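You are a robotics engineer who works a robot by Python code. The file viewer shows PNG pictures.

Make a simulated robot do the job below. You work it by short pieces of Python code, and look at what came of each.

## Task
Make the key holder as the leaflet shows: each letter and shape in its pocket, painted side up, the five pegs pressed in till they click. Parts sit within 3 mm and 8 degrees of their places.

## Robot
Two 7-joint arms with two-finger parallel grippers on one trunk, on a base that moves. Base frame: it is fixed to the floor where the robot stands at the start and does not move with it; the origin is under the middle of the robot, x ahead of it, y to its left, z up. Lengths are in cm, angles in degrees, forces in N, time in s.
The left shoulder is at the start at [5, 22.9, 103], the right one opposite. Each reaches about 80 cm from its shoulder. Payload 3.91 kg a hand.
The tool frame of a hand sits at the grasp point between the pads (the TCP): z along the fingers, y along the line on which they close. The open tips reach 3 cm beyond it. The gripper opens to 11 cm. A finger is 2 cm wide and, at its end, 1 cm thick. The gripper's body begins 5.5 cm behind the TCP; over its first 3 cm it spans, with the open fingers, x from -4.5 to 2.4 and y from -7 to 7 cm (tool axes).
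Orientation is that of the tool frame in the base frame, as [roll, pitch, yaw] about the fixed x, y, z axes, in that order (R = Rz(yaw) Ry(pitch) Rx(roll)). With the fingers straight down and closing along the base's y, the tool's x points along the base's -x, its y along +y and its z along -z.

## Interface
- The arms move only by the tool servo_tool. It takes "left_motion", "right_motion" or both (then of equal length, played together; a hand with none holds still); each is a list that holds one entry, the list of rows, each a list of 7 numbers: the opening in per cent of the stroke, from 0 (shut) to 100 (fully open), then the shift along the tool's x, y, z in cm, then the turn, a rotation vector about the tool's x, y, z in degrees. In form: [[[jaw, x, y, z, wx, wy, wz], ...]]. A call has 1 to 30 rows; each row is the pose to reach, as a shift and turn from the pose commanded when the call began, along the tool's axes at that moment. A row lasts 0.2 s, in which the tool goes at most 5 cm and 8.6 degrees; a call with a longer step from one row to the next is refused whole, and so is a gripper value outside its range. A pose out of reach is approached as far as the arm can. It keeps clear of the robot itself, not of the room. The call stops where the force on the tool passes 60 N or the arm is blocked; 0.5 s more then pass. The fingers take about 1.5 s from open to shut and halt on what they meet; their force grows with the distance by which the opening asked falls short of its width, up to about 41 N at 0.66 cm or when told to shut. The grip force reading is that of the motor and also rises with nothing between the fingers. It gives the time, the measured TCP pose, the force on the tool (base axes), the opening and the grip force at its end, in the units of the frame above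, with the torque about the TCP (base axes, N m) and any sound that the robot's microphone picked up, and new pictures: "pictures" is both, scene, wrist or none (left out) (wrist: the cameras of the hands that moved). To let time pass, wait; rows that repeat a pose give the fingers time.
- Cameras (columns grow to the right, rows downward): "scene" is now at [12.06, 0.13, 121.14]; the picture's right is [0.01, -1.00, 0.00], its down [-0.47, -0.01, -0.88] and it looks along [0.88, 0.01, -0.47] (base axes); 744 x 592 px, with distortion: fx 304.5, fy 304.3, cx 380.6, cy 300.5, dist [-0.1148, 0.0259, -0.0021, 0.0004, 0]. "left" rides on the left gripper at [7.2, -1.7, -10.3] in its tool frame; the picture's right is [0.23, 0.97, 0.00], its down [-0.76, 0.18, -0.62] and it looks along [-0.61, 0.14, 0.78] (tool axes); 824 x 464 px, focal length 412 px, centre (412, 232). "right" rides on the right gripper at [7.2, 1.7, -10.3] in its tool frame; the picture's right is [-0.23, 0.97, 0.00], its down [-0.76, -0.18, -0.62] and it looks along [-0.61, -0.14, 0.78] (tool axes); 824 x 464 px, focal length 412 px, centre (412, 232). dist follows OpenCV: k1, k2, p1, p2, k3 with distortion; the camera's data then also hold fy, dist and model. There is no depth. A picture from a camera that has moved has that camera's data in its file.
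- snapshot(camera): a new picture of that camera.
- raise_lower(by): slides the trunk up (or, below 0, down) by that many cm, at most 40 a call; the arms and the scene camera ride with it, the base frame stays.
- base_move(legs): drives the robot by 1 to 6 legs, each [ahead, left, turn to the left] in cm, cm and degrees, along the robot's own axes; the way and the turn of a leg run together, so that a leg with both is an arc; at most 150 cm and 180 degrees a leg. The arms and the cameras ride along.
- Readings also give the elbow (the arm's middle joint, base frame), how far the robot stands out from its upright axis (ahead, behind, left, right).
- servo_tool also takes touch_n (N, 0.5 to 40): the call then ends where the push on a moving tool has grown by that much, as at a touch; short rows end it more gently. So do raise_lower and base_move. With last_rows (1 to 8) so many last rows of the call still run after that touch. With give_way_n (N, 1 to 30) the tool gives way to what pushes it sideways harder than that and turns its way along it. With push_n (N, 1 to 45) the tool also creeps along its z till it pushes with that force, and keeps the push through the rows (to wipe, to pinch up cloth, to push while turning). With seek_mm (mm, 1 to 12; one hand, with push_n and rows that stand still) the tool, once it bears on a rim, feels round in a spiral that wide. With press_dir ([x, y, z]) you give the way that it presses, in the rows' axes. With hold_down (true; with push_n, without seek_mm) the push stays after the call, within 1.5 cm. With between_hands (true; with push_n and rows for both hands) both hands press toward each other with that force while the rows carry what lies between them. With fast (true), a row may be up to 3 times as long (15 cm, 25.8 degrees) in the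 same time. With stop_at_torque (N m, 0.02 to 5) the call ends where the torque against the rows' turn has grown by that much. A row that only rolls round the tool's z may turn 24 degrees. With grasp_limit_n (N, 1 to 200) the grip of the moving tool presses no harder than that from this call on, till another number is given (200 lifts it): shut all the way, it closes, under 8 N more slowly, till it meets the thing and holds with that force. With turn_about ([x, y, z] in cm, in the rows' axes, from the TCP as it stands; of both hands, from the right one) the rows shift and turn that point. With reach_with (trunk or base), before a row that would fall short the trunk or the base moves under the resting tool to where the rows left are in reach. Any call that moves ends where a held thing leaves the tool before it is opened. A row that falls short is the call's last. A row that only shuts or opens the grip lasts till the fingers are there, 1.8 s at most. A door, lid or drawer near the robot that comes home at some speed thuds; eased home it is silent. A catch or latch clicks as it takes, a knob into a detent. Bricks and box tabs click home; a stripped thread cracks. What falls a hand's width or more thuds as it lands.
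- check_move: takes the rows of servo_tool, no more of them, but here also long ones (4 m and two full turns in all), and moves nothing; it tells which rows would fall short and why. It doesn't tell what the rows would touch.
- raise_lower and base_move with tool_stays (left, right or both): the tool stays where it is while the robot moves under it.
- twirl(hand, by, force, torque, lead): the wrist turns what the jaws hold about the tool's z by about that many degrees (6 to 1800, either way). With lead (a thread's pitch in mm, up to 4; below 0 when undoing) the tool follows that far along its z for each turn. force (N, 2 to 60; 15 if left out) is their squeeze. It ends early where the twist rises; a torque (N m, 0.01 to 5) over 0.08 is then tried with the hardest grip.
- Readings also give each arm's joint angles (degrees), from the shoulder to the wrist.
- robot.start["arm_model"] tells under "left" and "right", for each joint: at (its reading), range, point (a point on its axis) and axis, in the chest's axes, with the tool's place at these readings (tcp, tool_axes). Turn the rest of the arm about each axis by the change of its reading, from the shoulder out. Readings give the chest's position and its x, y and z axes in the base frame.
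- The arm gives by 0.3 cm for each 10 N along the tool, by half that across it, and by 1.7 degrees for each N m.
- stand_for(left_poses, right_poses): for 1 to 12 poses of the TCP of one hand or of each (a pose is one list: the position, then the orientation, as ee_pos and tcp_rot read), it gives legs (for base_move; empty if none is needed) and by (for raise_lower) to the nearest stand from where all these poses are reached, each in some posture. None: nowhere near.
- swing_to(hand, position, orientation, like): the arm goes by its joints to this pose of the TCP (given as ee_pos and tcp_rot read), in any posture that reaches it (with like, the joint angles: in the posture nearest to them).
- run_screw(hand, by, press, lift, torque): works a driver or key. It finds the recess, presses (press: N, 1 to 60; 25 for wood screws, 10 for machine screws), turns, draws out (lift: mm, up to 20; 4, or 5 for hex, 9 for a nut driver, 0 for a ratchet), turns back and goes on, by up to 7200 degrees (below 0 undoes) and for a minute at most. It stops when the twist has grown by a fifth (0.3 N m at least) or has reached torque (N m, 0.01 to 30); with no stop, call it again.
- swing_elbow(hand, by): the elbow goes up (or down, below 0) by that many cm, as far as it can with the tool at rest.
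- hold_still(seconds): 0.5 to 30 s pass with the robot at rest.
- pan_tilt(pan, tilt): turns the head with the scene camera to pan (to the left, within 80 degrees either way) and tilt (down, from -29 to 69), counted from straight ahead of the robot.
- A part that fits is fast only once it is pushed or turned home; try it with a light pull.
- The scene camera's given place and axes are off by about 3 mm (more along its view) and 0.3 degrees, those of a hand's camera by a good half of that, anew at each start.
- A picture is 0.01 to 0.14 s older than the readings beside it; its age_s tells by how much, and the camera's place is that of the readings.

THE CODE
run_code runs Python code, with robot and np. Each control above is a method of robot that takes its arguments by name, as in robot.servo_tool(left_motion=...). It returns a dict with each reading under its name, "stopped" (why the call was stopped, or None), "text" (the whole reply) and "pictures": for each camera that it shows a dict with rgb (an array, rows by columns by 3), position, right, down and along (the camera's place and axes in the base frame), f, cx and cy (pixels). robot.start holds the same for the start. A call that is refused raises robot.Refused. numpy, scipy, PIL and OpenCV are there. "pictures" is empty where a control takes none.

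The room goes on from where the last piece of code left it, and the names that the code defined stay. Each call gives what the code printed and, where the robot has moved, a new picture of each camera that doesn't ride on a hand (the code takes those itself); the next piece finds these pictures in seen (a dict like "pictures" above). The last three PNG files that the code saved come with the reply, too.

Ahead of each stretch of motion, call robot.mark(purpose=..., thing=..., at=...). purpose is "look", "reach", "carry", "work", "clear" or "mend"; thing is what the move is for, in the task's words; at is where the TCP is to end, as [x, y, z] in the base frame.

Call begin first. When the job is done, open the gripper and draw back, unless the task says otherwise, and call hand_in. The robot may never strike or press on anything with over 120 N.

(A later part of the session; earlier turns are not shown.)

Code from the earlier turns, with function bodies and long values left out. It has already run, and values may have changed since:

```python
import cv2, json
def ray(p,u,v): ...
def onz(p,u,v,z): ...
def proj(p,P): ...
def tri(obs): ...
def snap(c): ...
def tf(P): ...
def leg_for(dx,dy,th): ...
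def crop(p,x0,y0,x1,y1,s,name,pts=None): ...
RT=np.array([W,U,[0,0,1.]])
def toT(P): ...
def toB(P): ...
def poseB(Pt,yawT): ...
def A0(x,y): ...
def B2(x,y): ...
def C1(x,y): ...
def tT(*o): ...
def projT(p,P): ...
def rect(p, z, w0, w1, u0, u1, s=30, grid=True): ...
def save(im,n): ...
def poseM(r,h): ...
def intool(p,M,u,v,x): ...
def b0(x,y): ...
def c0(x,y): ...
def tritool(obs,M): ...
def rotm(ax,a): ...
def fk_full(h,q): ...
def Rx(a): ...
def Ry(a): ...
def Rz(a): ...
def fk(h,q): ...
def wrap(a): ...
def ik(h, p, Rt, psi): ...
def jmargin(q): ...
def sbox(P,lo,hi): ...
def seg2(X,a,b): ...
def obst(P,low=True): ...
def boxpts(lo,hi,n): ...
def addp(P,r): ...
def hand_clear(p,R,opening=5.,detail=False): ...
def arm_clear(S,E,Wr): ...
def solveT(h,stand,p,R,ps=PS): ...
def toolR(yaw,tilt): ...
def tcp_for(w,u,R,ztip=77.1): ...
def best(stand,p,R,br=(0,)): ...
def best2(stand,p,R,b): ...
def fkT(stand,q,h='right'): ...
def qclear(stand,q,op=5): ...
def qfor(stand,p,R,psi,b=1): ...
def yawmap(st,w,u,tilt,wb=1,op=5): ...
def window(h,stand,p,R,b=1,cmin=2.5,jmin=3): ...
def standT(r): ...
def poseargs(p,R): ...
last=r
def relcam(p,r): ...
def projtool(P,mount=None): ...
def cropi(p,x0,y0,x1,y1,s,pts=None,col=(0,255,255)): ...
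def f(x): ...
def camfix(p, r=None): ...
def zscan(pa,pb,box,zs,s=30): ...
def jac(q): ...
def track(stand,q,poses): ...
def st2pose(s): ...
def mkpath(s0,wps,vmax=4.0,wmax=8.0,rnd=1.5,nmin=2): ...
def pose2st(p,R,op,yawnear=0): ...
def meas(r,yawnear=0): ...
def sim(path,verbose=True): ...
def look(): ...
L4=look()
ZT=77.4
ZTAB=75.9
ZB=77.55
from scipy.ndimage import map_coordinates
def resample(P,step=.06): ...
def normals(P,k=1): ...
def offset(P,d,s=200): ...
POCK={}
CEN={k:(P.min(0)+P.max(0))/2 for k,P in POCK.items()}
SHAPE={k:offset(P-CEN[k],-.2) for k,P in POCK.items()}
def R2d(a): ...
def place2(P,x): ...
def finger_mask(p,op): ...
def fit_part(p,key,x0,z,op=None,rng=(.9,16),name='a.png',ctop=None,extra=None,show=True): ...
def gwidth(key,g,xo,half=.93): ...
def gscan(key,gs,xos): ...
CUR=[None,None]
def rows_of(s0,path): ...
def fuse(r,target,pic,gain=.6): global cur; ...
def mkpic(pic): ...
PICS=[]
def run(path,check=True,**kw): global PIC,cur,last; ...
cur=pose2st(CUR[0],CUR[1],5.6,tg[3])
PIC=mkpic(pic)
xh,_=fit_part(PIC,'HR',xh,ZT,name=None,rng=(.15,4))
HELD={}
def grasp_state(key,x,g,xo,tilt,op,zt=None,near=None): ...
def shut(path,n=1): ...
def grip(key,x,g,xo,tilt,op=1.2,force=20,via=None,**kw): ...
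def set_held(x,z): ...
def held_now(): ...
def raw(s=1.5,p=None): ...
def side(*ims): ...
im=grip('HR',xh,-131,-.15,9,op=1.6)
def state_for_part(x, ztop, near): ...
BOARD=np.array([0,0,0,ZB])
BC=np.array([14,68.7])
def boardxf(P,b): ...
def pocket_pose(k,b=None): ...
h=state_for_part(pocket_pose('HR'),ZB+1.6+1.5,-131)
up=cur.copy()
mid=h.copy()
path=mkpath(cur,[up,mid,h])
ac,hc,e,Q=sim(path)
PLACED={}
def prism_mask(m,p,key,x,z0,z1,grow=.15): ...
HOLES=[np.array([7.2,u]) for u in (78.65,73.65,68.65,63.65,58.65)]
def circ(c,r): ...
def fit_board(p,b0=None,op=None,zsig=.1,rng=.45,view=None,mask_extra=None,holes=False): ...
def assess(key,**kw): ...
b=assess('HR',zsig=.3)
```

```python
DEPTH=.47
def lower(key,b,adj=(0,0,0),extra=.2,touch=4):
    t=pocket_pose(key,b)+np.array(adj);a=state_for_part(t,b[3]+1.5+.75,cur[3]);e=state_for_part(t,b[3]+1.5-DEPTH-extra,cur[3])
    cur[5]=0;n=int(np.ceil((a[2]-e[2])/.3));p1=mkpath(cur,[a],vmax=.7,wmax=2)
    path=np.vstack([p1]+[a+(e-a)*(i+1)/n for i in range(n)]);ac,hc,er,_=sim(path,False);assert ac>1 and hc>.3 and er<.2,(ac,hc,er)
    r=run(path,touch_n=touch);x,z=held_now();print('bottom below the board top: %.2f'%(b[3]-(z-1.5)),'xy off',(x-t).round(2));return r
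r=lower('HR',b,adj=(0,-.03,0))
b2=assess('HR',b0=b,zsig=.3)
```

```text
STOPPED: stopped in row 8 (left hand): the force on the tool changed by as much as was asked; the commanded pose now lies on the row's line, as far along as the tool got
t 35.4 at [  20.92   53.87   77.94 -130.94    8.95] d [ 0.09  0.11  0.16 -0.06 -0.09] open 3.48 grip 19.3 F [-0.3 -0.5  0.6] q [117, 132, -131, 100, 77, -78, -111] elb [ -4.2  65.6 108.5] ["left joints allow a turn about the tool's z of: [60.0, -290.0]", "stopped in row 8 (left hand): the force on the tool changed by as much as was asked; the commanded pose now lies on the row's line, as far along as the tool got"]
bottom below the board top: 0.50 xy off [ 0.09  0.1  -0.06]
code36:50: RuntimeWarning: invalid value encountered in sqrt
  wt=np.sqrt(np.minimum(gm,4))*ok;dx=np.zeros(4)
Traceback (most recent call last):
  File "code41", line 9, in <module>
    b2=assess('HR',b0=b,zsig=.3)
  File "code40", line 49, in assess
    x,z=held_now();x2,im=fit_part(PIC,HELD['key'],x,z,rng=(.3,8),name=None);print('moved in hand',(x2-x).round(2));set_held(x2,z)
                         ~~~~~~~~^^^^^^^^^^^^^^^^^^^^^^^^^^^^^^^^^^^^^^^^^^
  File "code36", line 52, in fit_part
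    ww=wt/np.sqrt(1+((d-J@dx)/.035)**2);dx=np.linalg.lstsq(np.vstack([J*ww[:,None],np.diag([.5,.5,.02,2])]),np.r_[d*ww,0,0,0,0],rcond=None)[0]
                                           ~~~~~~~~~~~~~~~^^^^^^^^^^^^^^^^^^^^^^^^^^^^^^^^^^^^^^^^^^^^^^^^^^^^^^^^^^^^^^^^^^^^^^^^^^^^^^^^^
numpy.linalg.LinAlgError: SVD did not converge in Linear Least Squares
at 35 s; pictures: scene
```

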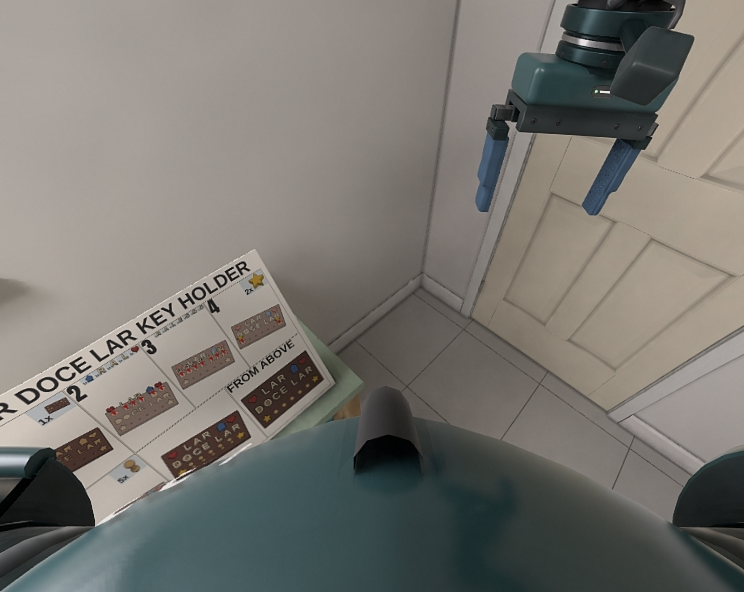

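```python
from scipy.optimize import minimize
def fit_part(p,key,x0,z,op=None,rng=(.9,16),name=None,ctop=None):
    P=SHAPE[key];N=normals(P,2);s=60;h=4.2;box=(x0[0]-h,x0[0]+h,x0[1]-h,x0[1]+h)
    im=rect(p,z,*box,s,False);op=last['left_grip_width'] if op is None else op
    fm=finger_mask(p,op);q=dict(p);q['rgb']=(1-fm).astype(np.float32);vis=rect(q,z,*box,s,False)>.9
    blue=(im[...,2].astype(int)>im[...,0]*1.2+3)&(im[...,2].astype(int)>im[...,1]*1.05)
    if key!='house': vis=~cv2.dilate(((blue&~cv2.erode(vis.astype(np.uint8),np.ones((25,25),np.uint8)).astype(bool))|(im.sum(2)==0)).astype(np.uint8),np.ones((7,7),np.uint8)).astype(bool)
    med=cv2.medianBlur(im,9).astype(np.float32)
    def px(X): return np.stack([(box[1]-X[...,0])*s-.5,(box[3]-X[...,1])*s-.5])
    def samp(I,X): return map_coordinates(I,px(X),order=1,mode='nearest')
    def samp3(X): return np.stack([samp(med[...,c],X) for c in range(3)],-1)
    visf=vis.astype(np.float32);Pin=P-.11*N;Pout=P+.11*N
    def score(x,st=2):
        a=place2(Pin[::st],x);b=place2(Pout[::st],x);A=samp3(a);B=samp3(b);v=(samp(visf,a)>.9)&(samp(visf,b)>.9)
        if v.sum()<10: return -1e3
        c=np.median(A[v],0) if ctop is None else np.array(ctop)
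        if ctop is None and key[0] in 'LARDOCE' and (c[0]<c[1] or c.mean()<90): return -1e3
        f=lambda I:np.minimum(np.linalg.norm(I-c,axis=1),55)
        return ((f(B)-f(A))*v).sum()/len(v)
    best=[(score(x,5),x) for x in [(x0[0]+dw,x0[1]+du,x0[2]+da) for dw in np.arange(-rng[0],rng[0]+.01,.15) for du in np.arange(-rng[0],rng[0]+.01,.15) for da in np.arange(-rng[1],rng[1]+.01,4)]]
    best.sort(key=lambda t:-t[0])
    rs=[minimize(lambda x:-score(x,1),b[1],method='Nelder-Mead',options=dict(initial_simplex=np.array(b[1])+np.vstack([[0,0,0],np.diag([.08,.08,2])]),xatol=.005,fatol=.01)) for b in best[:4]]
    x=min(rs,key=lambda r:r.fun).x;sc=score(x,1)
    sm=cv2.GaussianBlur(cv2.medianBlur(im,5).astype(np.float32),(0,0),1.2);ts=np.arange(-.14,.141,.01)
    for it in range(3):
        X=place2(P,x);Nn=N@R2d(x[2]).T;G=X[:,None]+ts[None,:,None]*Nn[:,None]
        I=np.stack([samp(sm[...,c],G) for c in range(3)],-1);v=(samp(visf,G)>.9).all(1);c=np.median(I[v,0],0)
        br=np.maximum(1,(I@c)/(c@c))[...,None]   # a bright rim counts as top
        g=np.gradient(np.linalg.norm(I-c*br,axis=2),axis=1);i=g.argmax(1);gm=np.maximum(g.max(1),0);ok=v&(gm>1.0)&(i>0)&(i<len(ts)-1)
        d=ts[i];r_=X-x[:2];J=np.c_[Nn,np.radians(1)*(r_[:,0]*Nn[:,1]-r_[:,1]*Nn[:,0]),np.ones(len(X))]
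        wt=np.sqrt(np.minimum(gm,3))*ok;dx=np.zeros(4)
        for _ in range(6):
            ww=wt/np.sqrt(1+((d-J@dx)/.035)**2);dx=np.linalg.lstsq(np.vstack([J*ww[:,None],np.diag([.5,.5,.02,3])]),np.r_[d*ww,0,0,0,.06],rcond=None)[0]
        x=x+dx[:3]
    print(key,'fit',x.round(2),'score %.1f used %.2f mad %.3f grow %.3f'%(sc,ok.mean(),np.median(abs(d-J@dx)[ok]),dx[3]))
    out=cv2.resize(im,(640,640),interpolation=cv2.INTER_CUBIC);k=640/im.shape[0]
    for X,o_ in zip(place2(P,x)[::2],ok[::2]):
        a=(px(X)+.5)*k-.5;cv2.circle(out,(int(round(a[1])),int(round(a[0]))),1,(0,255,255) if o_ else (255,0,255),-1)
    if name: save(out,name)
    return x,out
ZB=77.7;BOARD=np.array([-.03,-.01,-.05,ZB])
b2=assess('HR',b0=b,zsig=.3)
gscan('house',range(-145,-122,2),[-.6,-.3,0,.3,.6])
for g,xo in ((-133,-.6),(-133,0),(-133,.6)):
    w_=gwidth('house',g,xo);print(g,xo,w_[0],w_[1],w_[2].min(),w_[2].max(),w_[3].min(),w_[3].max())
```

```text
HR fit [20.48 54.07  0.79] score 15.5 used 0.62 mad 0.018 grow 0.041
moved in hand [0.02 0.06 0.92]
board [ 0.021  0.059  0.023 77.558] grow -0.055 n 300 of 316 mad 0.020
to go [-0.04 -0.05 -0.76] bottom above board -0.35
xo -0.6 -145:4.24 -143:4.30 -141:4.35 -139:4.42 -137:4.50 -135:4.59 -133:4.71 -131:4.79 -129:4.85 -127:4.91 -125:4.96 -123:5.01
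xo -0.3 -145:4.50 -143:4.56 -141:4.62 -139:4.65 -137:4.65 -135:4.65 -133:4.69 -131:4.75 -129:4.82 -127:4.88 -125:4.93 -123:5.00
xo 0 -145:4.68 -143:4.68 -141:4.67 -139:4.67 -137:4.66 -135:4.65 -133:4.67 -131:4.71 -129:4.75 -127:4.80 -125:4.86 -123:4.91
xo 0.3 -145:4.68 -143:4.68 -141:4.67 -139:4.67 -137:4.66 -135:4.65 -133:4.67 -131:4.71 -129:4.74 -127:4.77 -125:4.80 -123:4.83
xo 0.6 -145:4.68 -143:4.68 -141:4.67 -139:4.67 -137:4.66 -135:4.65 -133:4.67 -131:4.69 -129:4.72 -127:4.74 -125:4.76 -123:4.79
-133 -0.6 4.711766194990243 -0.501434995676185 -1.5262241114757928 -1.2874397907585857 0.26520205110819767 0.3213021470274223
-133 0 4.672015507133161 -0.5283559754719193 -0.9298790119191918 -0.05051502257185444 0.2838411239977465 0.4962021109849551
-133 0.6 4.672015507133161 -0.5283559754719193 -0.32961104138452607 -0.05051502257185444 0.2838411239977465 0.4962021109849551
at 35 s; pictures: a.png
```

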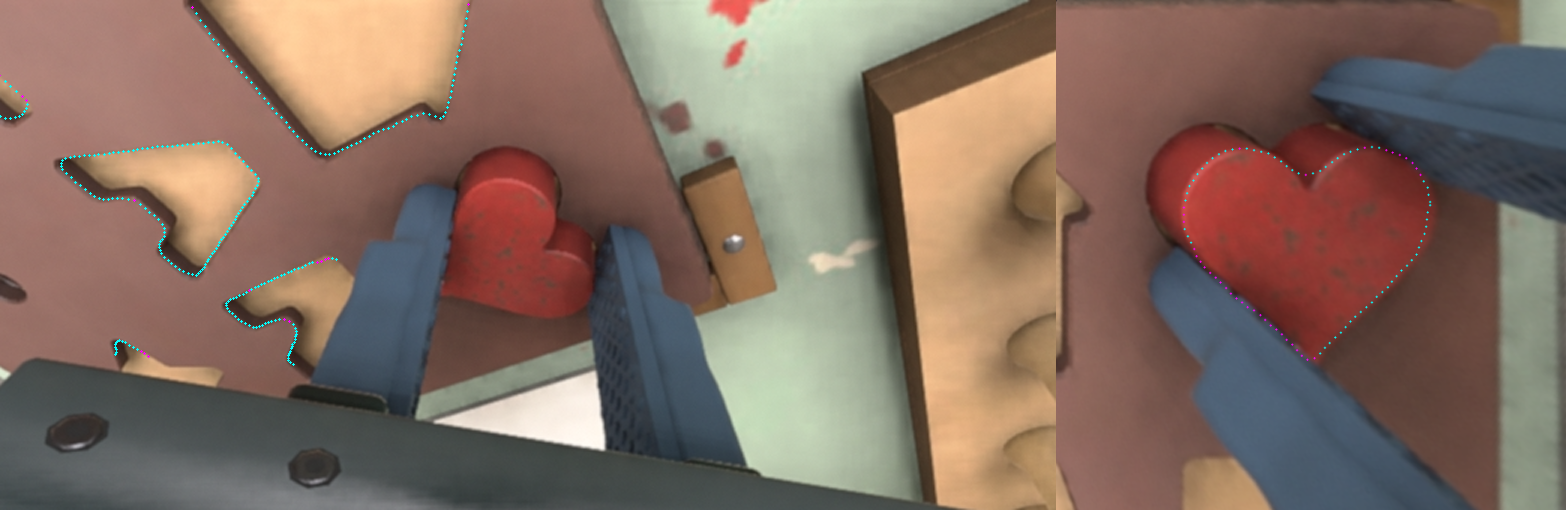

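```python
ZB=77.62;BOARD=np.array([0,.02,-.03,ZB])
def release_rows(op,n=1):
    s=cur.copy();s[5]=op;return np.array([s]*n)
def depart(op,wps,lift=2.2,**kw):
    s=cur.copy();s[5]=op;u1=s.copy();u1[2]+=lift
    return np.vstack([s,mkpath(s,[u1]+list(wps),**kw)])
def table(path,Q,st=2):
    stn=standT(last)
    for i in list(range(0,len(path),st))+[len(path)-1]:
        hd=hand_clear(*st2pose(path[i]),max(path[i][5],2),True);hd.pop('table');k=min(hd,key=hd.get)
        print(i,path[i].round(1),Q[i].round(0),'elb',fkT(stn,Q[i],'left')[1].round(0),'arm %.1f hand %.1f %s'%(qclear(stn,Q[i])[0],hd[k],k))
path=depart(4.4,[(24,55,84.5,-118,8,4.4),(31,52,86.5,-80,6,6),(34,42,86.5,-45,6,6),(39.5,30,85,-3,6,6),(41.2,29.2,80.6,5,6,6)])
ac,hc,e,Q=sim(path);table(path,Q)
```

```text
rows 21 arm clear 4.3@12 hand clear 2.2@14 sill err 0.01 jm 1 q [ 102.   62. -143.   73.  106.  -49.   54.] elbow [ 20.5  44.8 120.3]
0 [  20.9   53.9   77.9 -130.9    9.     4.4] [ 117.  132. -131.   99.   77.  -78. -111.] elb [ -4.  65. 108.] arm 6.7 hand 5.2 pegs
2 [  22.6   54.5   82.5 -123.9    8.4    4.4] [ 116.  131. -122.  101.   80.  -84. -105.] elb [ -4.  66. 109.] arm 7.5 hand 5.3 pegs
4 [  25.7   54.3   85.  -108.8    7.5    4.8] [ 118.  128. -119.   98.   80.  -86.  -89.] elb [ -2.  65. 109.] arm 8.3 hand 3.4 pegs
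6 [ 28.5  53.1  85.8 -93.6   6.7   5.4] [ 121.  124. -120.   96.   79.  -85.  -73.] elb [  0.  65. 110.] arm 8.0 hand 3.3 pegs
8 [ 31.1  51.4  86.5 -78.4   6.    6. ] [ 124.  120. -123.   94.   79.  -85.  -55.] elb [  2.  64. 110.] arm 7.5 hand 4.1 pegs
10 [ 32.4  47.2  86.5 -63.1   6.    6. ] [ 127.  115. -129.   96.   78.  -82.  -32.] elb [  5.  63. 110.] arm 5.5 hand 4.1 pegs
12 [ 33.8  42.8  86.5 -47.9   6.    6. ] [ 131.  108. -136.   97.   78.  -78.   -9.] elb [  8.  62. 112.] arm 4.3 hand 3.2 sill
14 [ 35.6  38.5  86.1 -32.7   6.    6. ] [ 130.   96. -145.   94.   83.  -69.   13.] elb [ 12.  59. 116.] arm 5.4 hand 2.2 sill
16 [ 37.6  34.1  85.5 -17.5   6.    6. ] [ 121.   82. -146.   89.   91.  -60.   34.] elb [ 16.  54. 120.] arm 8.1 hand 3.4 pegs
18 [39.7 30.1 84.2 -2.3  6.   6. ] [ 112.   69. -145.   82.   99.  -54.   50.] elb [ 19.  48. 122.] arm 9.2 hand 5.5 wall
20 [41.2 29.2 80.6  5.   6.   6. ] [ 102.   62. -143.   73.  106.  -49.   54.] elb [ 21.  45. 120.] arm 8.6 hand 3.8 wall
20 [41.2 29.2 80.6  5.   6.   6. ] [ 102.   62. -143.   73.  106.  -49.   54.] elb [ 21.  45. 120.] arm 8.6 hand 3.8 wall
at 35 s; pictures: none, as the robot has not moved
```

```python
PLACED['HR']=1;HELD.clear()
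path=depart(4.4,[(24,55,84.5,-118,8,4.4),(30.5,52,86.5,-80,6,6),(33.3,42,86.5,-48,6,6),(39,30.5,85,-3,6,6),(41.2,29.2,80.6,5,6,6)],vmax=3.5)
ac,hc,e,Q=sim(path);assert ac>3 and hc>2
robot.mark(purpose='reach',thing='house',at=[float(x) for x in toB([41.5,29,80])])
run(path)
x,im=fit_part(PIC,'house',(41.8,29,140),ZT,rng=(1.05,24))
save(side(cv2.resize(PIC['rgb'],None,fx=1.15,fy=1.15,interpolation=cv2.INTER_CUBIC),im),'a.png')
save(rect(PIC,ZT,32,47,12,44,48),'b.png')
```

```text
rows 21 arm clear 4.0@12 hand clear 2.7@14 sill err 0.02 jm 1 q [ 102.   62. -143.   73.  105.  -49.   54.] elbow [ 20.5  44.8 120.2]
t 39.9 at [41.17 29.24 80.52  5.15  5.7 ] d [-0.04  0.05 -0.14  0.15 -0.3 ] open 5.95 grip 0.1 F [ 0.5  0.1 -0.4] q [89, 67, -122, 72, 95, -56, 56] elb [ 19.8  46.5 117.4] ["left joints allow a turn about the tool's z of: [220.0, -120.0]"]
house fit [ 41.95  28.97 137.22] score 34.3 used 0.93 mad 0.018 grow 0.012
at 40 s; pictures: scene, a.png, b.png
```

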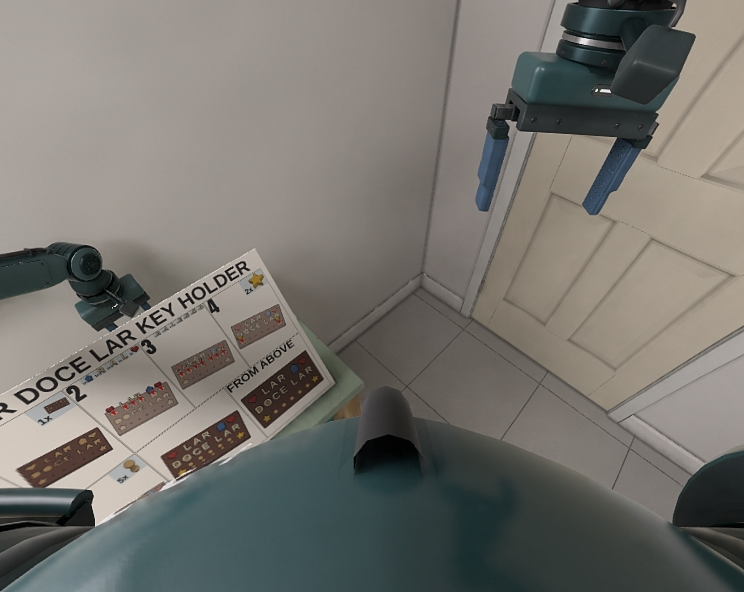

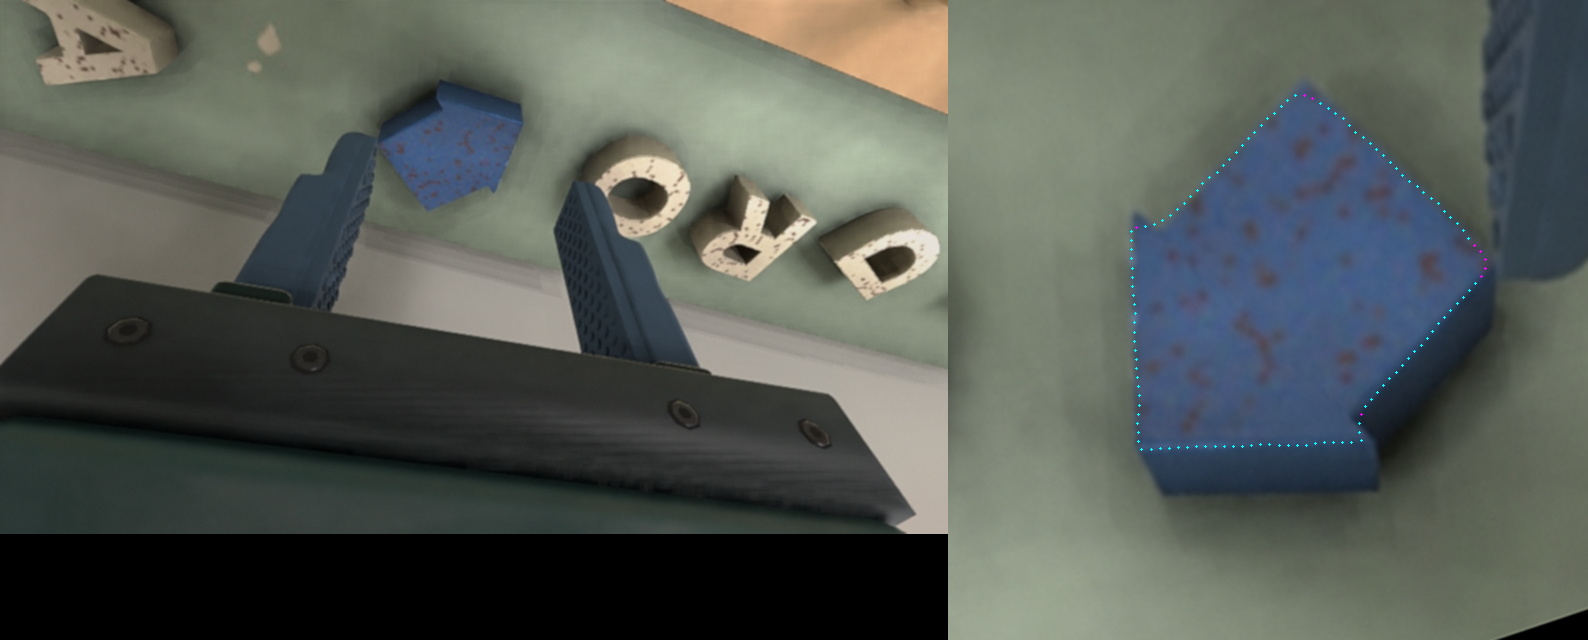

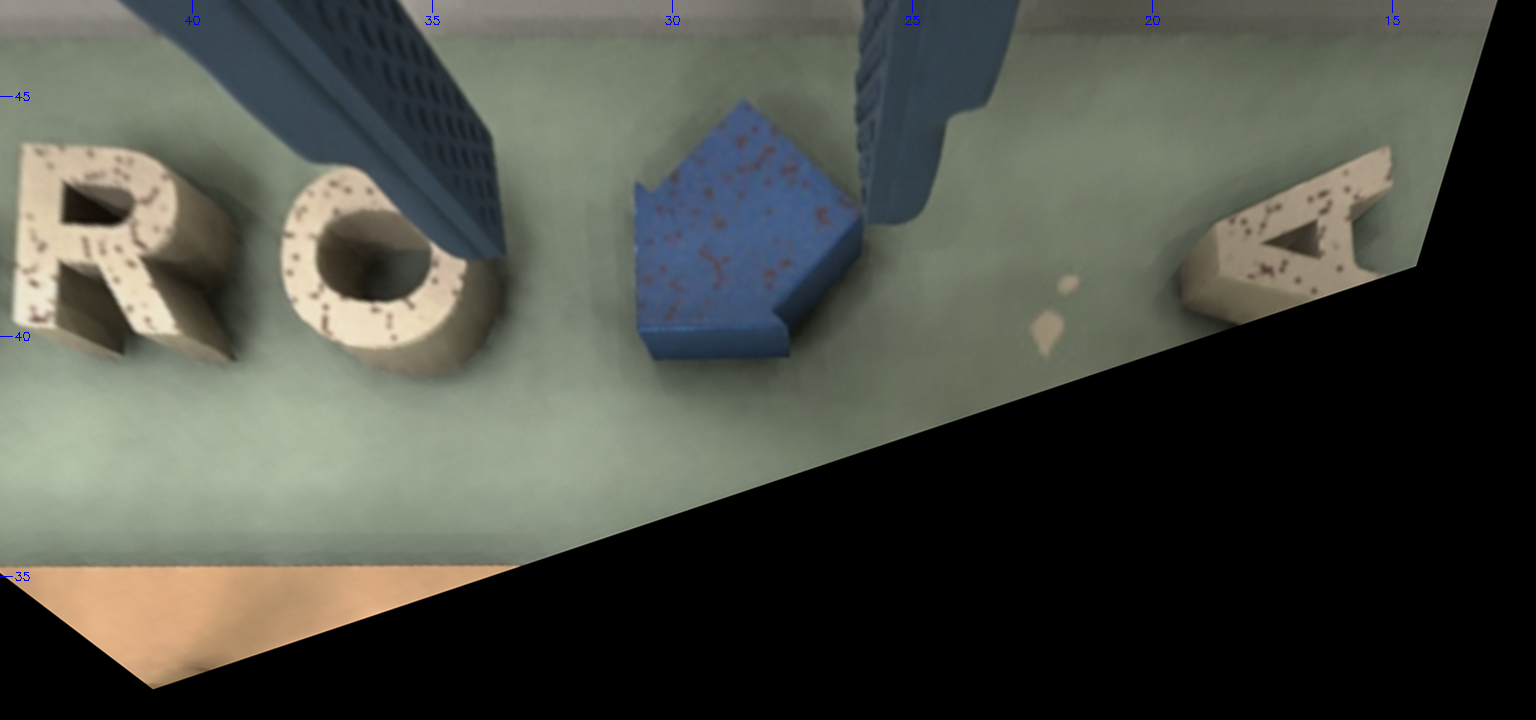

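```python
def foot_clear(s,others):
    # least distance of the fingertips' footprint (state s) from outlines
    out={}
    for k,P in others.items():
        Q=(P-np.array(s[:2]))@R2d(s[3]);t=np.tan(np.radians(s[4]))*.9
        d=min(sbox(np.c_[Q[:,0],sg*Q[:,1]],[-1.0-max(t,0),s[5]/2],[1.0-min(t,0),s[5]/2+1.0]).min() for sg in (1,-1))
        if d<1.2: out[k]=round(float(d),2)
    return out
def place_room(key,g,xo,tilt,op=.8,others=None):
    s,wd=grasp_state(key,pocket_pose(key),g,xo,tilt,op,near=g);s[2]=ZB-DEPTH+(s[2]-ZTAB)
    o={k:place2(SHAPE[k],pocket_pose(k)) for k in (others or PLACED)}
    hd=hand_clear(*st2pose(s),s[5],True);hd.pop('table');k=min(hd,key=hd.get)
    print('at pocket',key,s.round(1),'fingers',foot_clear(s,o),'hand %.1f %s'%(hd[k],k));return s
place_room('house',-135.5,.2,6)
im=grip('house',x,-135.5,.2,6,op=1.3)
save(side(raw(1.35),im),'a.png')
```

```text
at pocket house [  19.8   59.7   77.9 -135.5    6.     5.4] fingers {'HR': 0.45} hand 8.9 pegs
target [42.16 28.45 76.65  1.72  6.    5.95] width 4.65
rows 5 arm clear 5.5@4 hand clear 3.1@4 wall err 0.01 jm 26 q [  83.   62. -121.   65.   99.  -51.   49.] elbow [ 20.6  44.3 115.3]
t 42.1 at [42.16 28.41 76.68  1.53  6.2 ] d [-0.01 -0.05  0.04 -0.19  0.2 ] open 4.7 grip 19.4 F [ 0.4 -0.4  0.3] q [82, 62, -120, 65, 98, -51, 49] elb [ 20.4  44.2 115.3] ["left joints allow a turn about the tool's z of: [220.0, -120.0]"]
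house fit [ 41.89  29.01 137.43] score 20.4 used 0.76 mad 0.018 grow -0.002
at 42 s; pictures: scene, a.png
```

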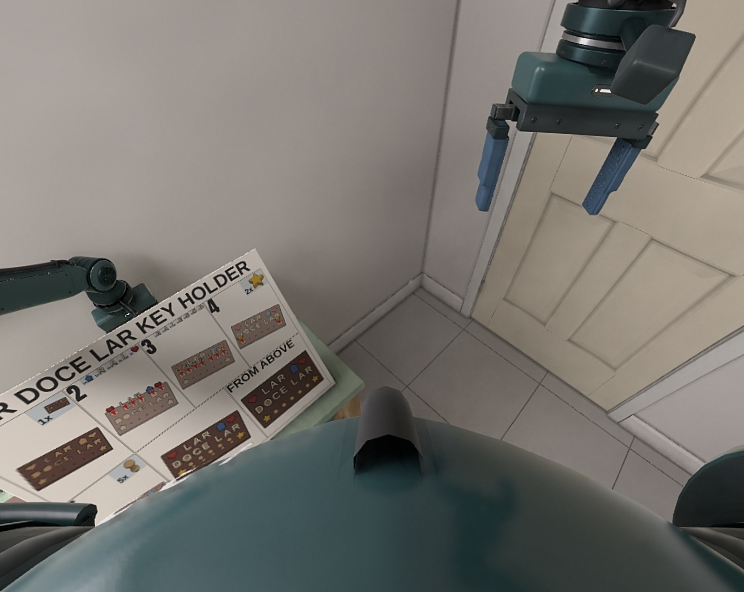

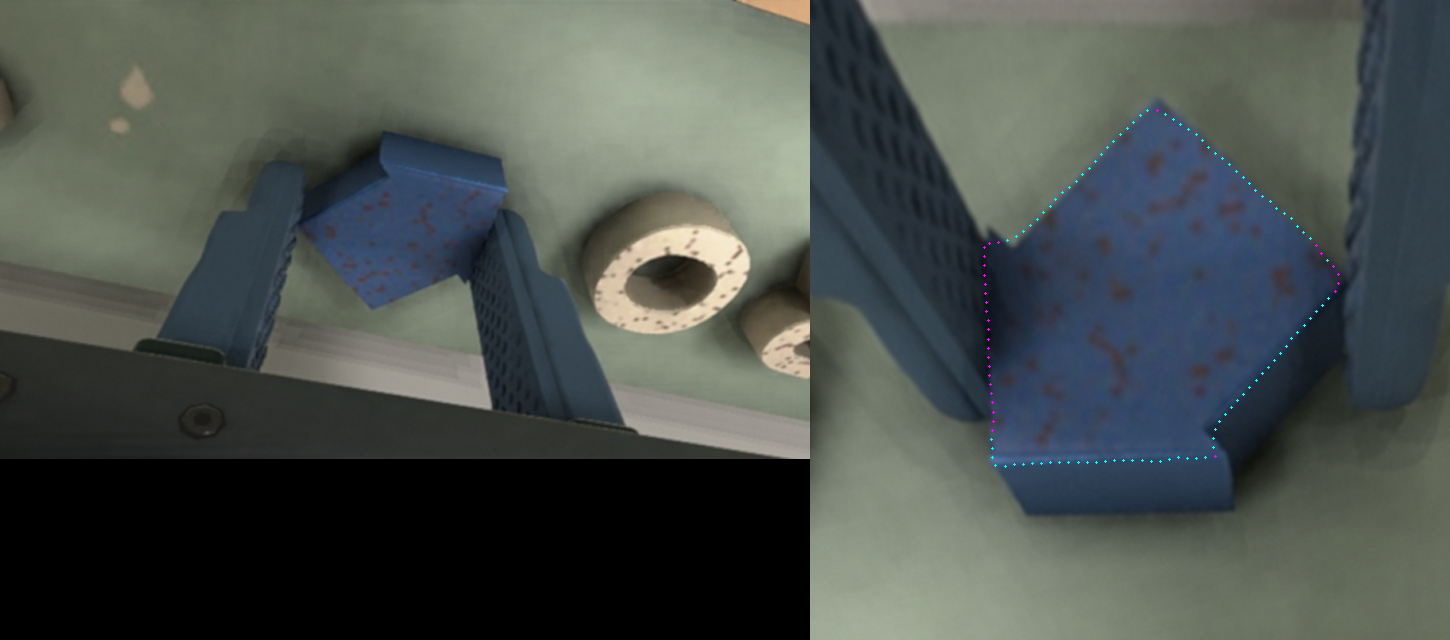

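```python
def carry(key,wps,near,thing,go=True,amin=3,hmin=1.5,lift=3.0,vmax=3.5,**kw):
    h=state_for_part(pocket_pose(key),ZB+1.6+1.5,near);cur[5]=0;tl=cur[4]
    up=cur.copy();up[2]+=lift;up[:2]-=R2d(cur[3])@[np.tan(np.radians(tl))*lift,0]
    W_=[up]+[np.array([w[0],w[1],w[2],w[3],tl if len(w)<5 else w[4],0.]) for w in wps]
    pre=h.copy();pre[2]+=1.5;pre[:2]+=(W_[-1][:2]-h[:2])/max(1,np.linalg.norm(W_[-1][:2]-h[:2]))*1.0;pre[3]+=np.clip((W_[-1][3]-h[3])*.2,-6,6)
    path=mkpath(cur,W_+[pre,h],vmax=vmax,**kw);ac,hc,e,Q=sim(path)
    if not go or not(ac>amin and hc>hmin and e<.2 and len(path)<=30): table(path,Q);print('NOT RUN');return None
    robot.mark(purpose='carry',thing=thing,at=[float(x) for x in toB(st2pose(h)[0])])
    run(path);return assess(key)
b=carry('house',[(38.5,31,85,-10),(33.3,42,86.5,-55),(29.5,53,86,-95)],-135,'house')
```

```text
rows 20 arm clear 5.8@7 hand clear 2.8@6 sill err 0.01 jm 17 q [  96.  130. -122.   99.   87.  -67. -121.] elbow [ -4.7  67.3 115.5]
t 46.5 at [  19.64   59.73   80.13 -135.64    5.8 ] d [-0.13  0.02  0.22  0.29 -0.39] open 4.7 grip 19.1 F [-0.7  0.9 -1.1] q [96, 130, -121, 100, 87, -67, -121] elb [ -4.7  67.3 115.5] ["left joints allow a turn about the tool's z of: [50.0, -300.0]"]
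house fit [20.23 59.48 -0.48] score 18.9 used 0.58 mad 0.015 grow -0.007
moved in hand [-0.01 -0.   -0.74]
board [-0.019  0.094 -0.053 77.564] grow -0.043 n 285 of 333 mad 0.020
to go [0.06 0.05 0.43] bottom above board 1.79
at 47 s; pictures: scene, a.png
```

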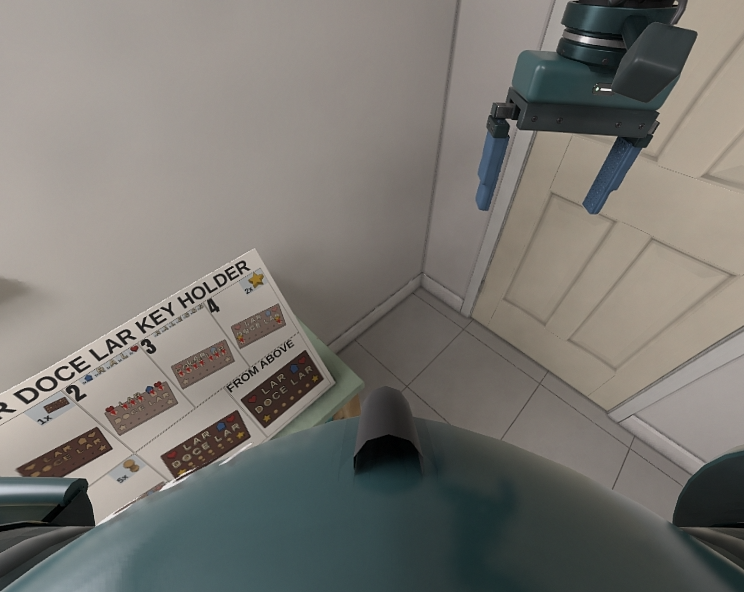

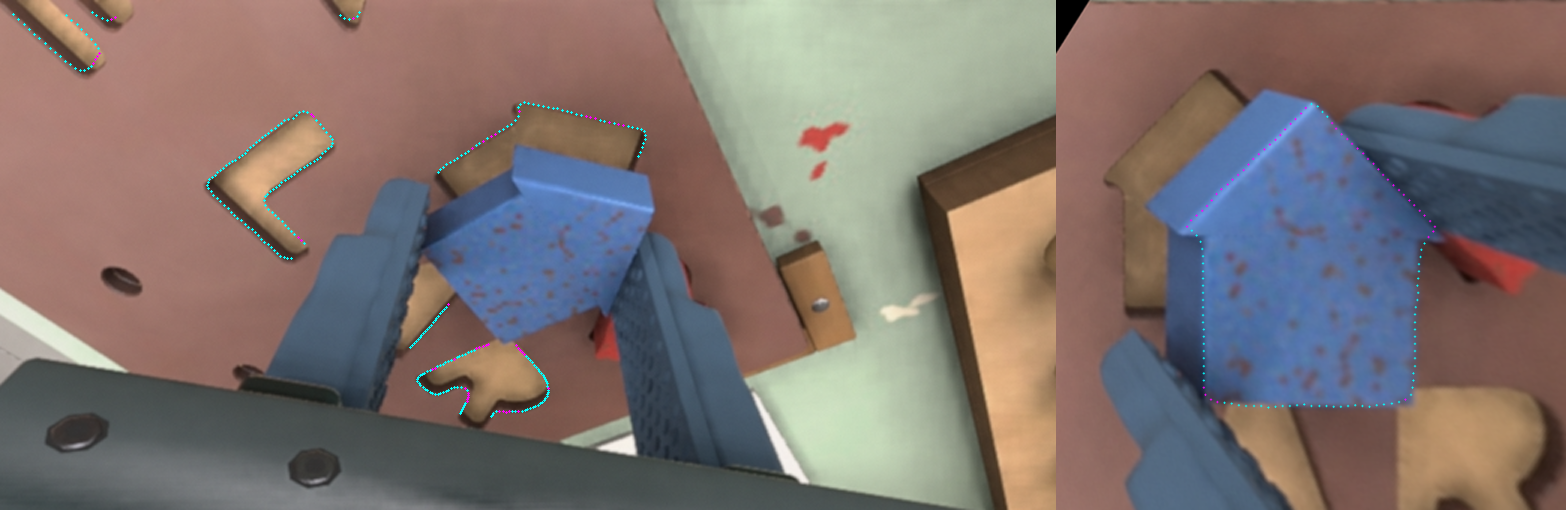

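```python
def seat(key,b,**kw):
    r=lower(key,b,**kw)
    try: b2=assess(key,b0=b,zsig=.15)
    except Exception as e: print('assess failed',e)
seat('house',b)
gscan('A1',range(10,32,2),[-1.2,-.9,-.6])
for g,xo in ((19,-.9),(21,-.9),(-19,-.9)):
    w_=gwidth('A1',g,xo);print(g,xo,np.round([w_[0],w_[1],w_[2].min(),w_[2].max(),w_[3].min(),w_[3].max()],2))
path=depart(5.5,[(23,58,84.5,-138,4,5),(28.5,51,86.5,-142,0,4.8),(29,38,86.5,-148,4,4.8),(29,22,85.5,-154,10,4.8),(28.0,14.7,80.6,-156,10,4.8)],vmax=3.5)
ac,hc,e,Q=sim(path);table(path,Q)
```

```text
STOPPED: stopped in row 8 (left hand): the force on the tool changed by as much as was asked; the commanded pose now lies on the row's line, as far along as the tool got
t 48.9 at [  19.6    59.72   78.02 -135.62    5.88] d [-0.1  -0.06  0.35 -0.4   0.08] open 4.7 grip 18.8 F [0.3 0.2 0.1] q [98, 129, -126, 97, 86, -63, -121] elb [ -4.4  67.1 114.5] ["left joints allow a turn about the tool's z of: [50.0, -300.0]", "stopped in row 8 (left hand): the force on the tool changed by as much as was asked; the commanded pose now lies on the row's line, as far along as the tool got"]
bottom below the board top: 0.32 xy off [-0.1  -0.06 -0.4 ]
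house fit [20.23 59.48  0.23] score 21.3 used 0.77 mad 0.019 grow 0.009
moved in hand [0.04 0.01 0.69]
board [-0.089  0.065 -0.012 77.686] grow -0.039 n 218 of 256 mad 0.020
to go [-0.    0.02 -0.24] bottom above board -0.44
xo -1.2 10:3.40 12:3.38 14:3.37 16:3.35 18:3.33 20:3.32 22:3.33 24:3.35 26:3.37 28:3.39 30:3.41
xo -0.9 10:3.40 12:3.38 14:3.37 16:3.35 18:3.33 20:3.32 22:3.35 24:3.38 26:3.42 28:3.44 30:3.47
xo -0.6 10:3.38 12:3.36 14:3.35 16:3.33 18:3.32 20:3.32 22:3.36 24:3.40 26:3.45 28:3.49 30:3.53
19 -0.9 [ 3.32  0.5  -1.06 -0.98 -1.83  0.03]
21 -0.9 [ 3.33  0.53 -0.99 -0.92 -1.33  0.03]
-19 -0.9 [ 3.27 -0.57 -1.83  0.03 -1.15 -1.04]
rows 19 arm clear 5.0@9 hand clear 3.2@9 sill err 0.01 jm 18 q [  86.   56. -115.   82.  103.  -61.  -90.] elbow [ 21.3  40.8 116.3]
0 [  19.6   59.7   78.  -135.6    5.9    5.5] [  97.  128. -126.   97.   86.  -64. -121.] elb [ -4.  67. 115.] arm 11.0 hand 9.1 pegs
2 [  21.1   59.    82.1 -136.7    5.1    5.3] [  95.  128. -118.  100.   87.  -69. -120.] elb [ -4.  67. 116.] arm 10.5 hand 8.4 pegs
4 [  25.1   55.3   85.3 -139.6    2.4    4.9] [  94.  122. -112.  102.   86.  -73. -114.] elb [ -1.  66. 117.] arm 8.2 hand 4.1 pegs
6 [  28.4   49.8   86.5 -142.5    0.5    4.8] [  95.  113. -111.  102.   85.  -75. -108.] elb [  4.  65. 117.] arm 6.2 hand 4.0 pegs
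8 [  28.8   43.2   86.5 -145.6    2.4    4.8] [  96.  105. -113.  104.   87.  -74. -101.] elb [  8.  63. 117.] arm 5.0 hand 3.6 sill
10 [  29.    36.6   86.4 -148.5    4.5    4.8] [  97.   95. -115.  103.   90.  -73.  -96.] elb [ 12.  59. 117.] arm 5.3 hand 3.4 sill
12 [  29.    30.    86.  -151.     7.     4.8] [  96.   84. -116.  100.   95.  -70.  -93.] elb [ 16.  55. 118.] arm 6.3 hand 3.3 pegs
14 [  29.    23.4   85.5 -153.5    9.4    4.8] [  94.   73. -115.   94.  100.  -68.  -92.] elb [ 19.  50. 118.] arm 7.2 hand 4.2 pegs
16 [  28.4   17.6   82.5 -155.2   10.     4.8] [  89.   61. -115.   87.  102.  -64.  -90.] elb [ 21.  44. 117.] arm 6.2 hand 3.8 prop
18 [  28.    14.7   80.6 -156.    10.     4.8] [  86.   56. -115.   82.  103.  -61.  -90.] elb [ 21.  41. 116.] arm 5.2 hand 3.2 prop
18 [  28.    14.7   80.6 -156.    10.     4.8] [  86.   56. -115.   82.  103.  -61.  -90.] elb [ 21.  41. 116.] arm 5.2 hand 3.2 prop
at 49 s; pictures: scene, a.png
```

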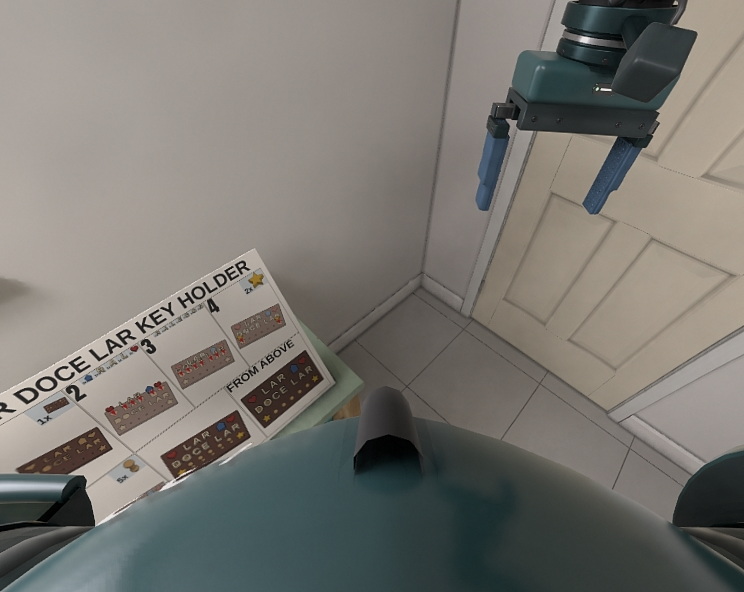

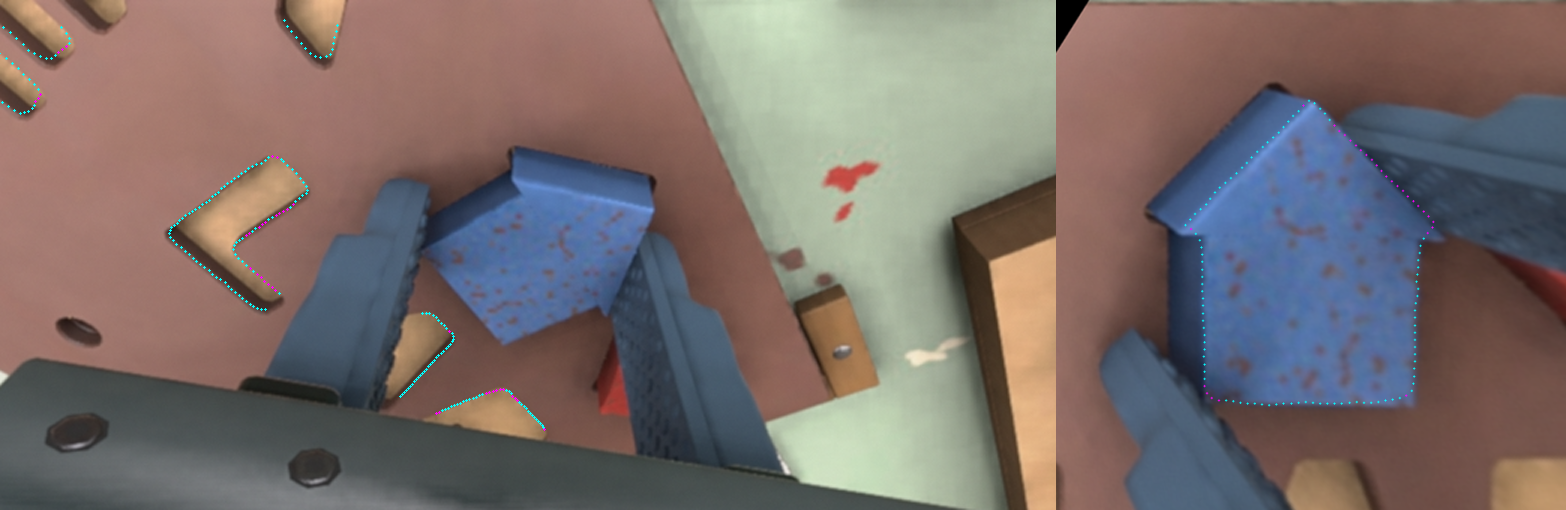

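```python
def goto(op,wps,thing,key=None,x0=None,amin=3,hmin=1.5,rng=(1.05,24),wide=None,**kw):
    path=depart(op,wps,**{'vmax':3.5,**kw});ac,hc,e,Q=sim(path)
    if not(ac>amin and hc>hmin and e<.2 and len(path)<=30): table(path,Q);print('NOT RUN');return None
    if HELD: PLACED[HELD['key']]=1
    HELD.clear()
    robot.mark(purpose='reach',thing=thing,at=[float(x) for x in toB(st2pose(path[-1])[0])])
    run(path)
    big=cv2.resize(PIC['rgb'][:360],None,fx=1.15,fy=1.15,interpolation=cv2.INTER_CUBIC)
    if key is None: save(big,'a.png');return True
    x,im=fit_part(PIC,key,x0,ZT,rng=rng);save(side(big,im),'a.png');return x
x=goto(5.5,[(23,58,84.5,-138,4,5),(28.5,51,86.5,-142,0,4.8),(28.7,38,86.5,-148,4,4.8),(29,22,85.5,-154,10,4.8),(27.8,14.7,80.6,-156,10,4.8)],'letter A','A1',(26.9,14.2,185))
```

```text
rows 19 arm clear 4.9@9 hand clear 3.0@18 prop err 0.01 jm 18 q [  86.   56. -115.   83.  103.  -61.  -89.] elbow [ 21.3  40.9 116.3]
t 53.3 at [  27.92   14.71   80.57 -155.95   10.06] d [ 0.21  0.01 -0.06  0.05  0.06] open 4.82 grip 0.1 F [-0.   0.3 -0.5] q [86, 56, -114, 83, 102, -62, -89] elb [ 21.3  40.9 116. ] ["left joints allow a turn about the tool's z of: [80.0, -270.0]"]
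A1 fit [ 26.48  14.22 178.59] score 21.7 used 0.80 mad 0.037 grow 0.033
at 53 s; pictures: scene, a.png
```

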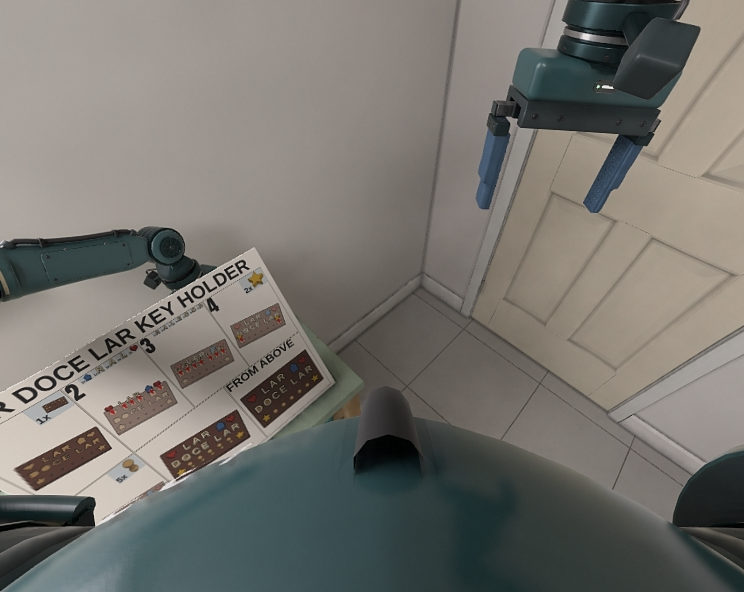

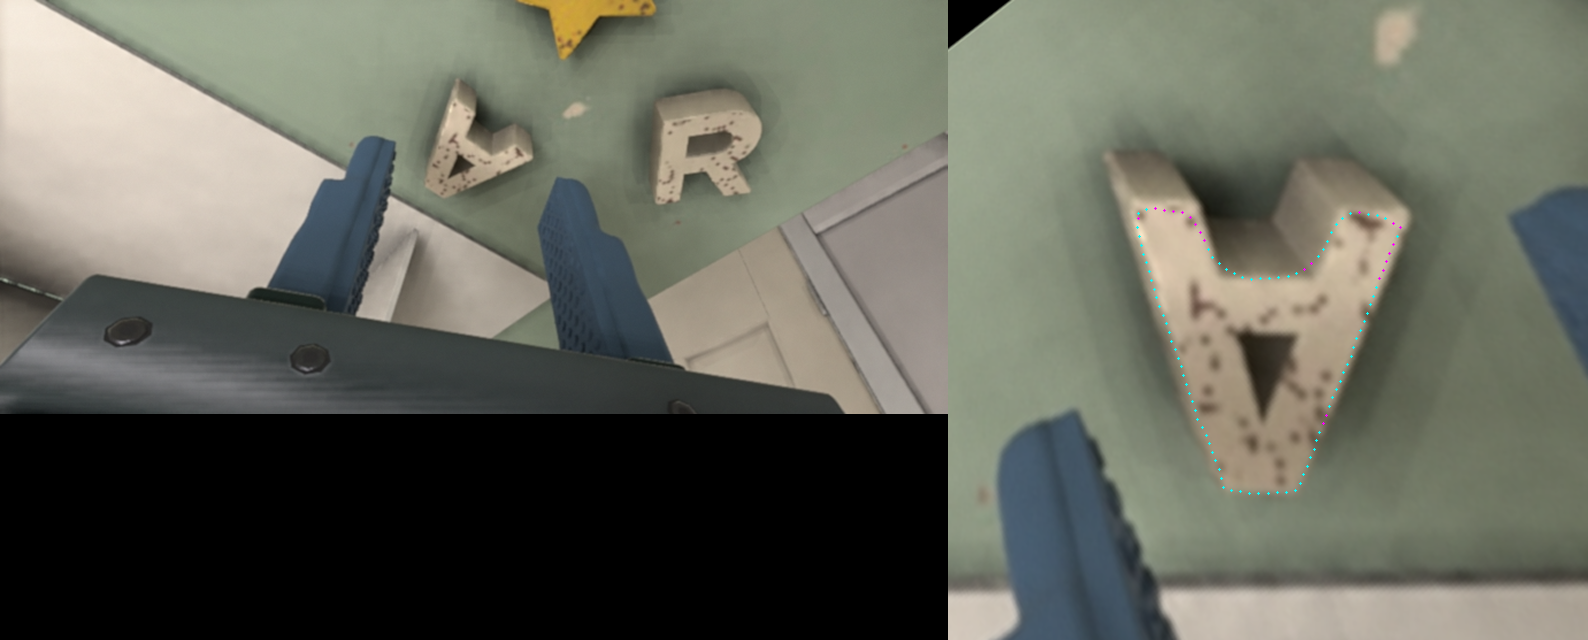

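```python
def canon(p,x,z=ZT,s=100,h=2.65):
    n=int(2*h*s);a,b_=np.meshgrid(h-(np.arange(n)+.5)/s,h-(np.arange(n)+.5)/s,indexing='ij')
    X=place2(np.stack([a.ravel(),b_.ravel()],1),x);q=projT(p,np.c_[X,np.full(len(X),z)]).astype(np.float32).reshape(n,n,2)
    return cv2.remap(p['rgb'],q[...,0],q[...,1],cv2.INTER_CUBIC)
xA=x
xR1,_=fit_part(PIC,'R1',(32.3,7.5,38),ZT)
PH=[p for p,r in PICS if abs(p['tcp'][1]-29.2)<.3 and p['tcp'][2]>83][0]
xR2,_=fit_part(PH,'R2',(42.1,42,-2),ZT,op=5.95)
xD,_=fit_part(PH,'D',(41,48.2,-114),ZT,op=5.95)
xO,_=fit_part(PH,'O',(41.6,36.2,0),ZT,op=5.95,rng=(.6,0))
xHo,_=fit_part(PH,'house',(41.95,28.97,137.2),ZT,op=5.95,rng=(.15,4))
PO=[p for p,r in PICS if abs(p['tcp'][1]-28.4)<.3 and p['tcp'][2]<81][0]
xO2,_=fit_part(PO,'O',(41.6,36.2,0),ZT,op=4.7,rng=(.6,0))
xL2,_=fit_part(L4,'L2',(38.6,63.2,166),ZT,op=5.6,rng=(.15,4))
save(np.vstack([np.hstack([canon(PIC,xA),canon(PIC,xR1),canon(PH,xHo)]),np.hstack([canon(PO,xO2),canon(PH,xD),canon(L4,xL2)])]),'a.png')
```

```text
R1 fit [32.27  7.4  48.55] score 40.1 used 0.95 mad 0.022 grow 0.042
R2 fit [42.06 41.95 -3.28] score 27.6 used 0.93 mad 0.019 grow 0.021
D fit [  40.93   48.5  -112.63] score 32.7 used 0.98 mad 0.017 grow 0.014
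O fit [41.67 36.25 -3.67] score 25.3 used 0.65 mad 0.015 grow 0.014
house fit [ 41.94  28.97 137.18] score 34.1 used 0.92 mad 0.019 grow 0.011
O fit [41.65 36.11 -4.44] score 38.5 used 1.00 mad 0.023 grow 0.012
L2 fit [ 38.6  63.2 166. ] score 39.6 used 0.99 mad 0.027 grow 0.042
at 53 s; pictures: a.png
```

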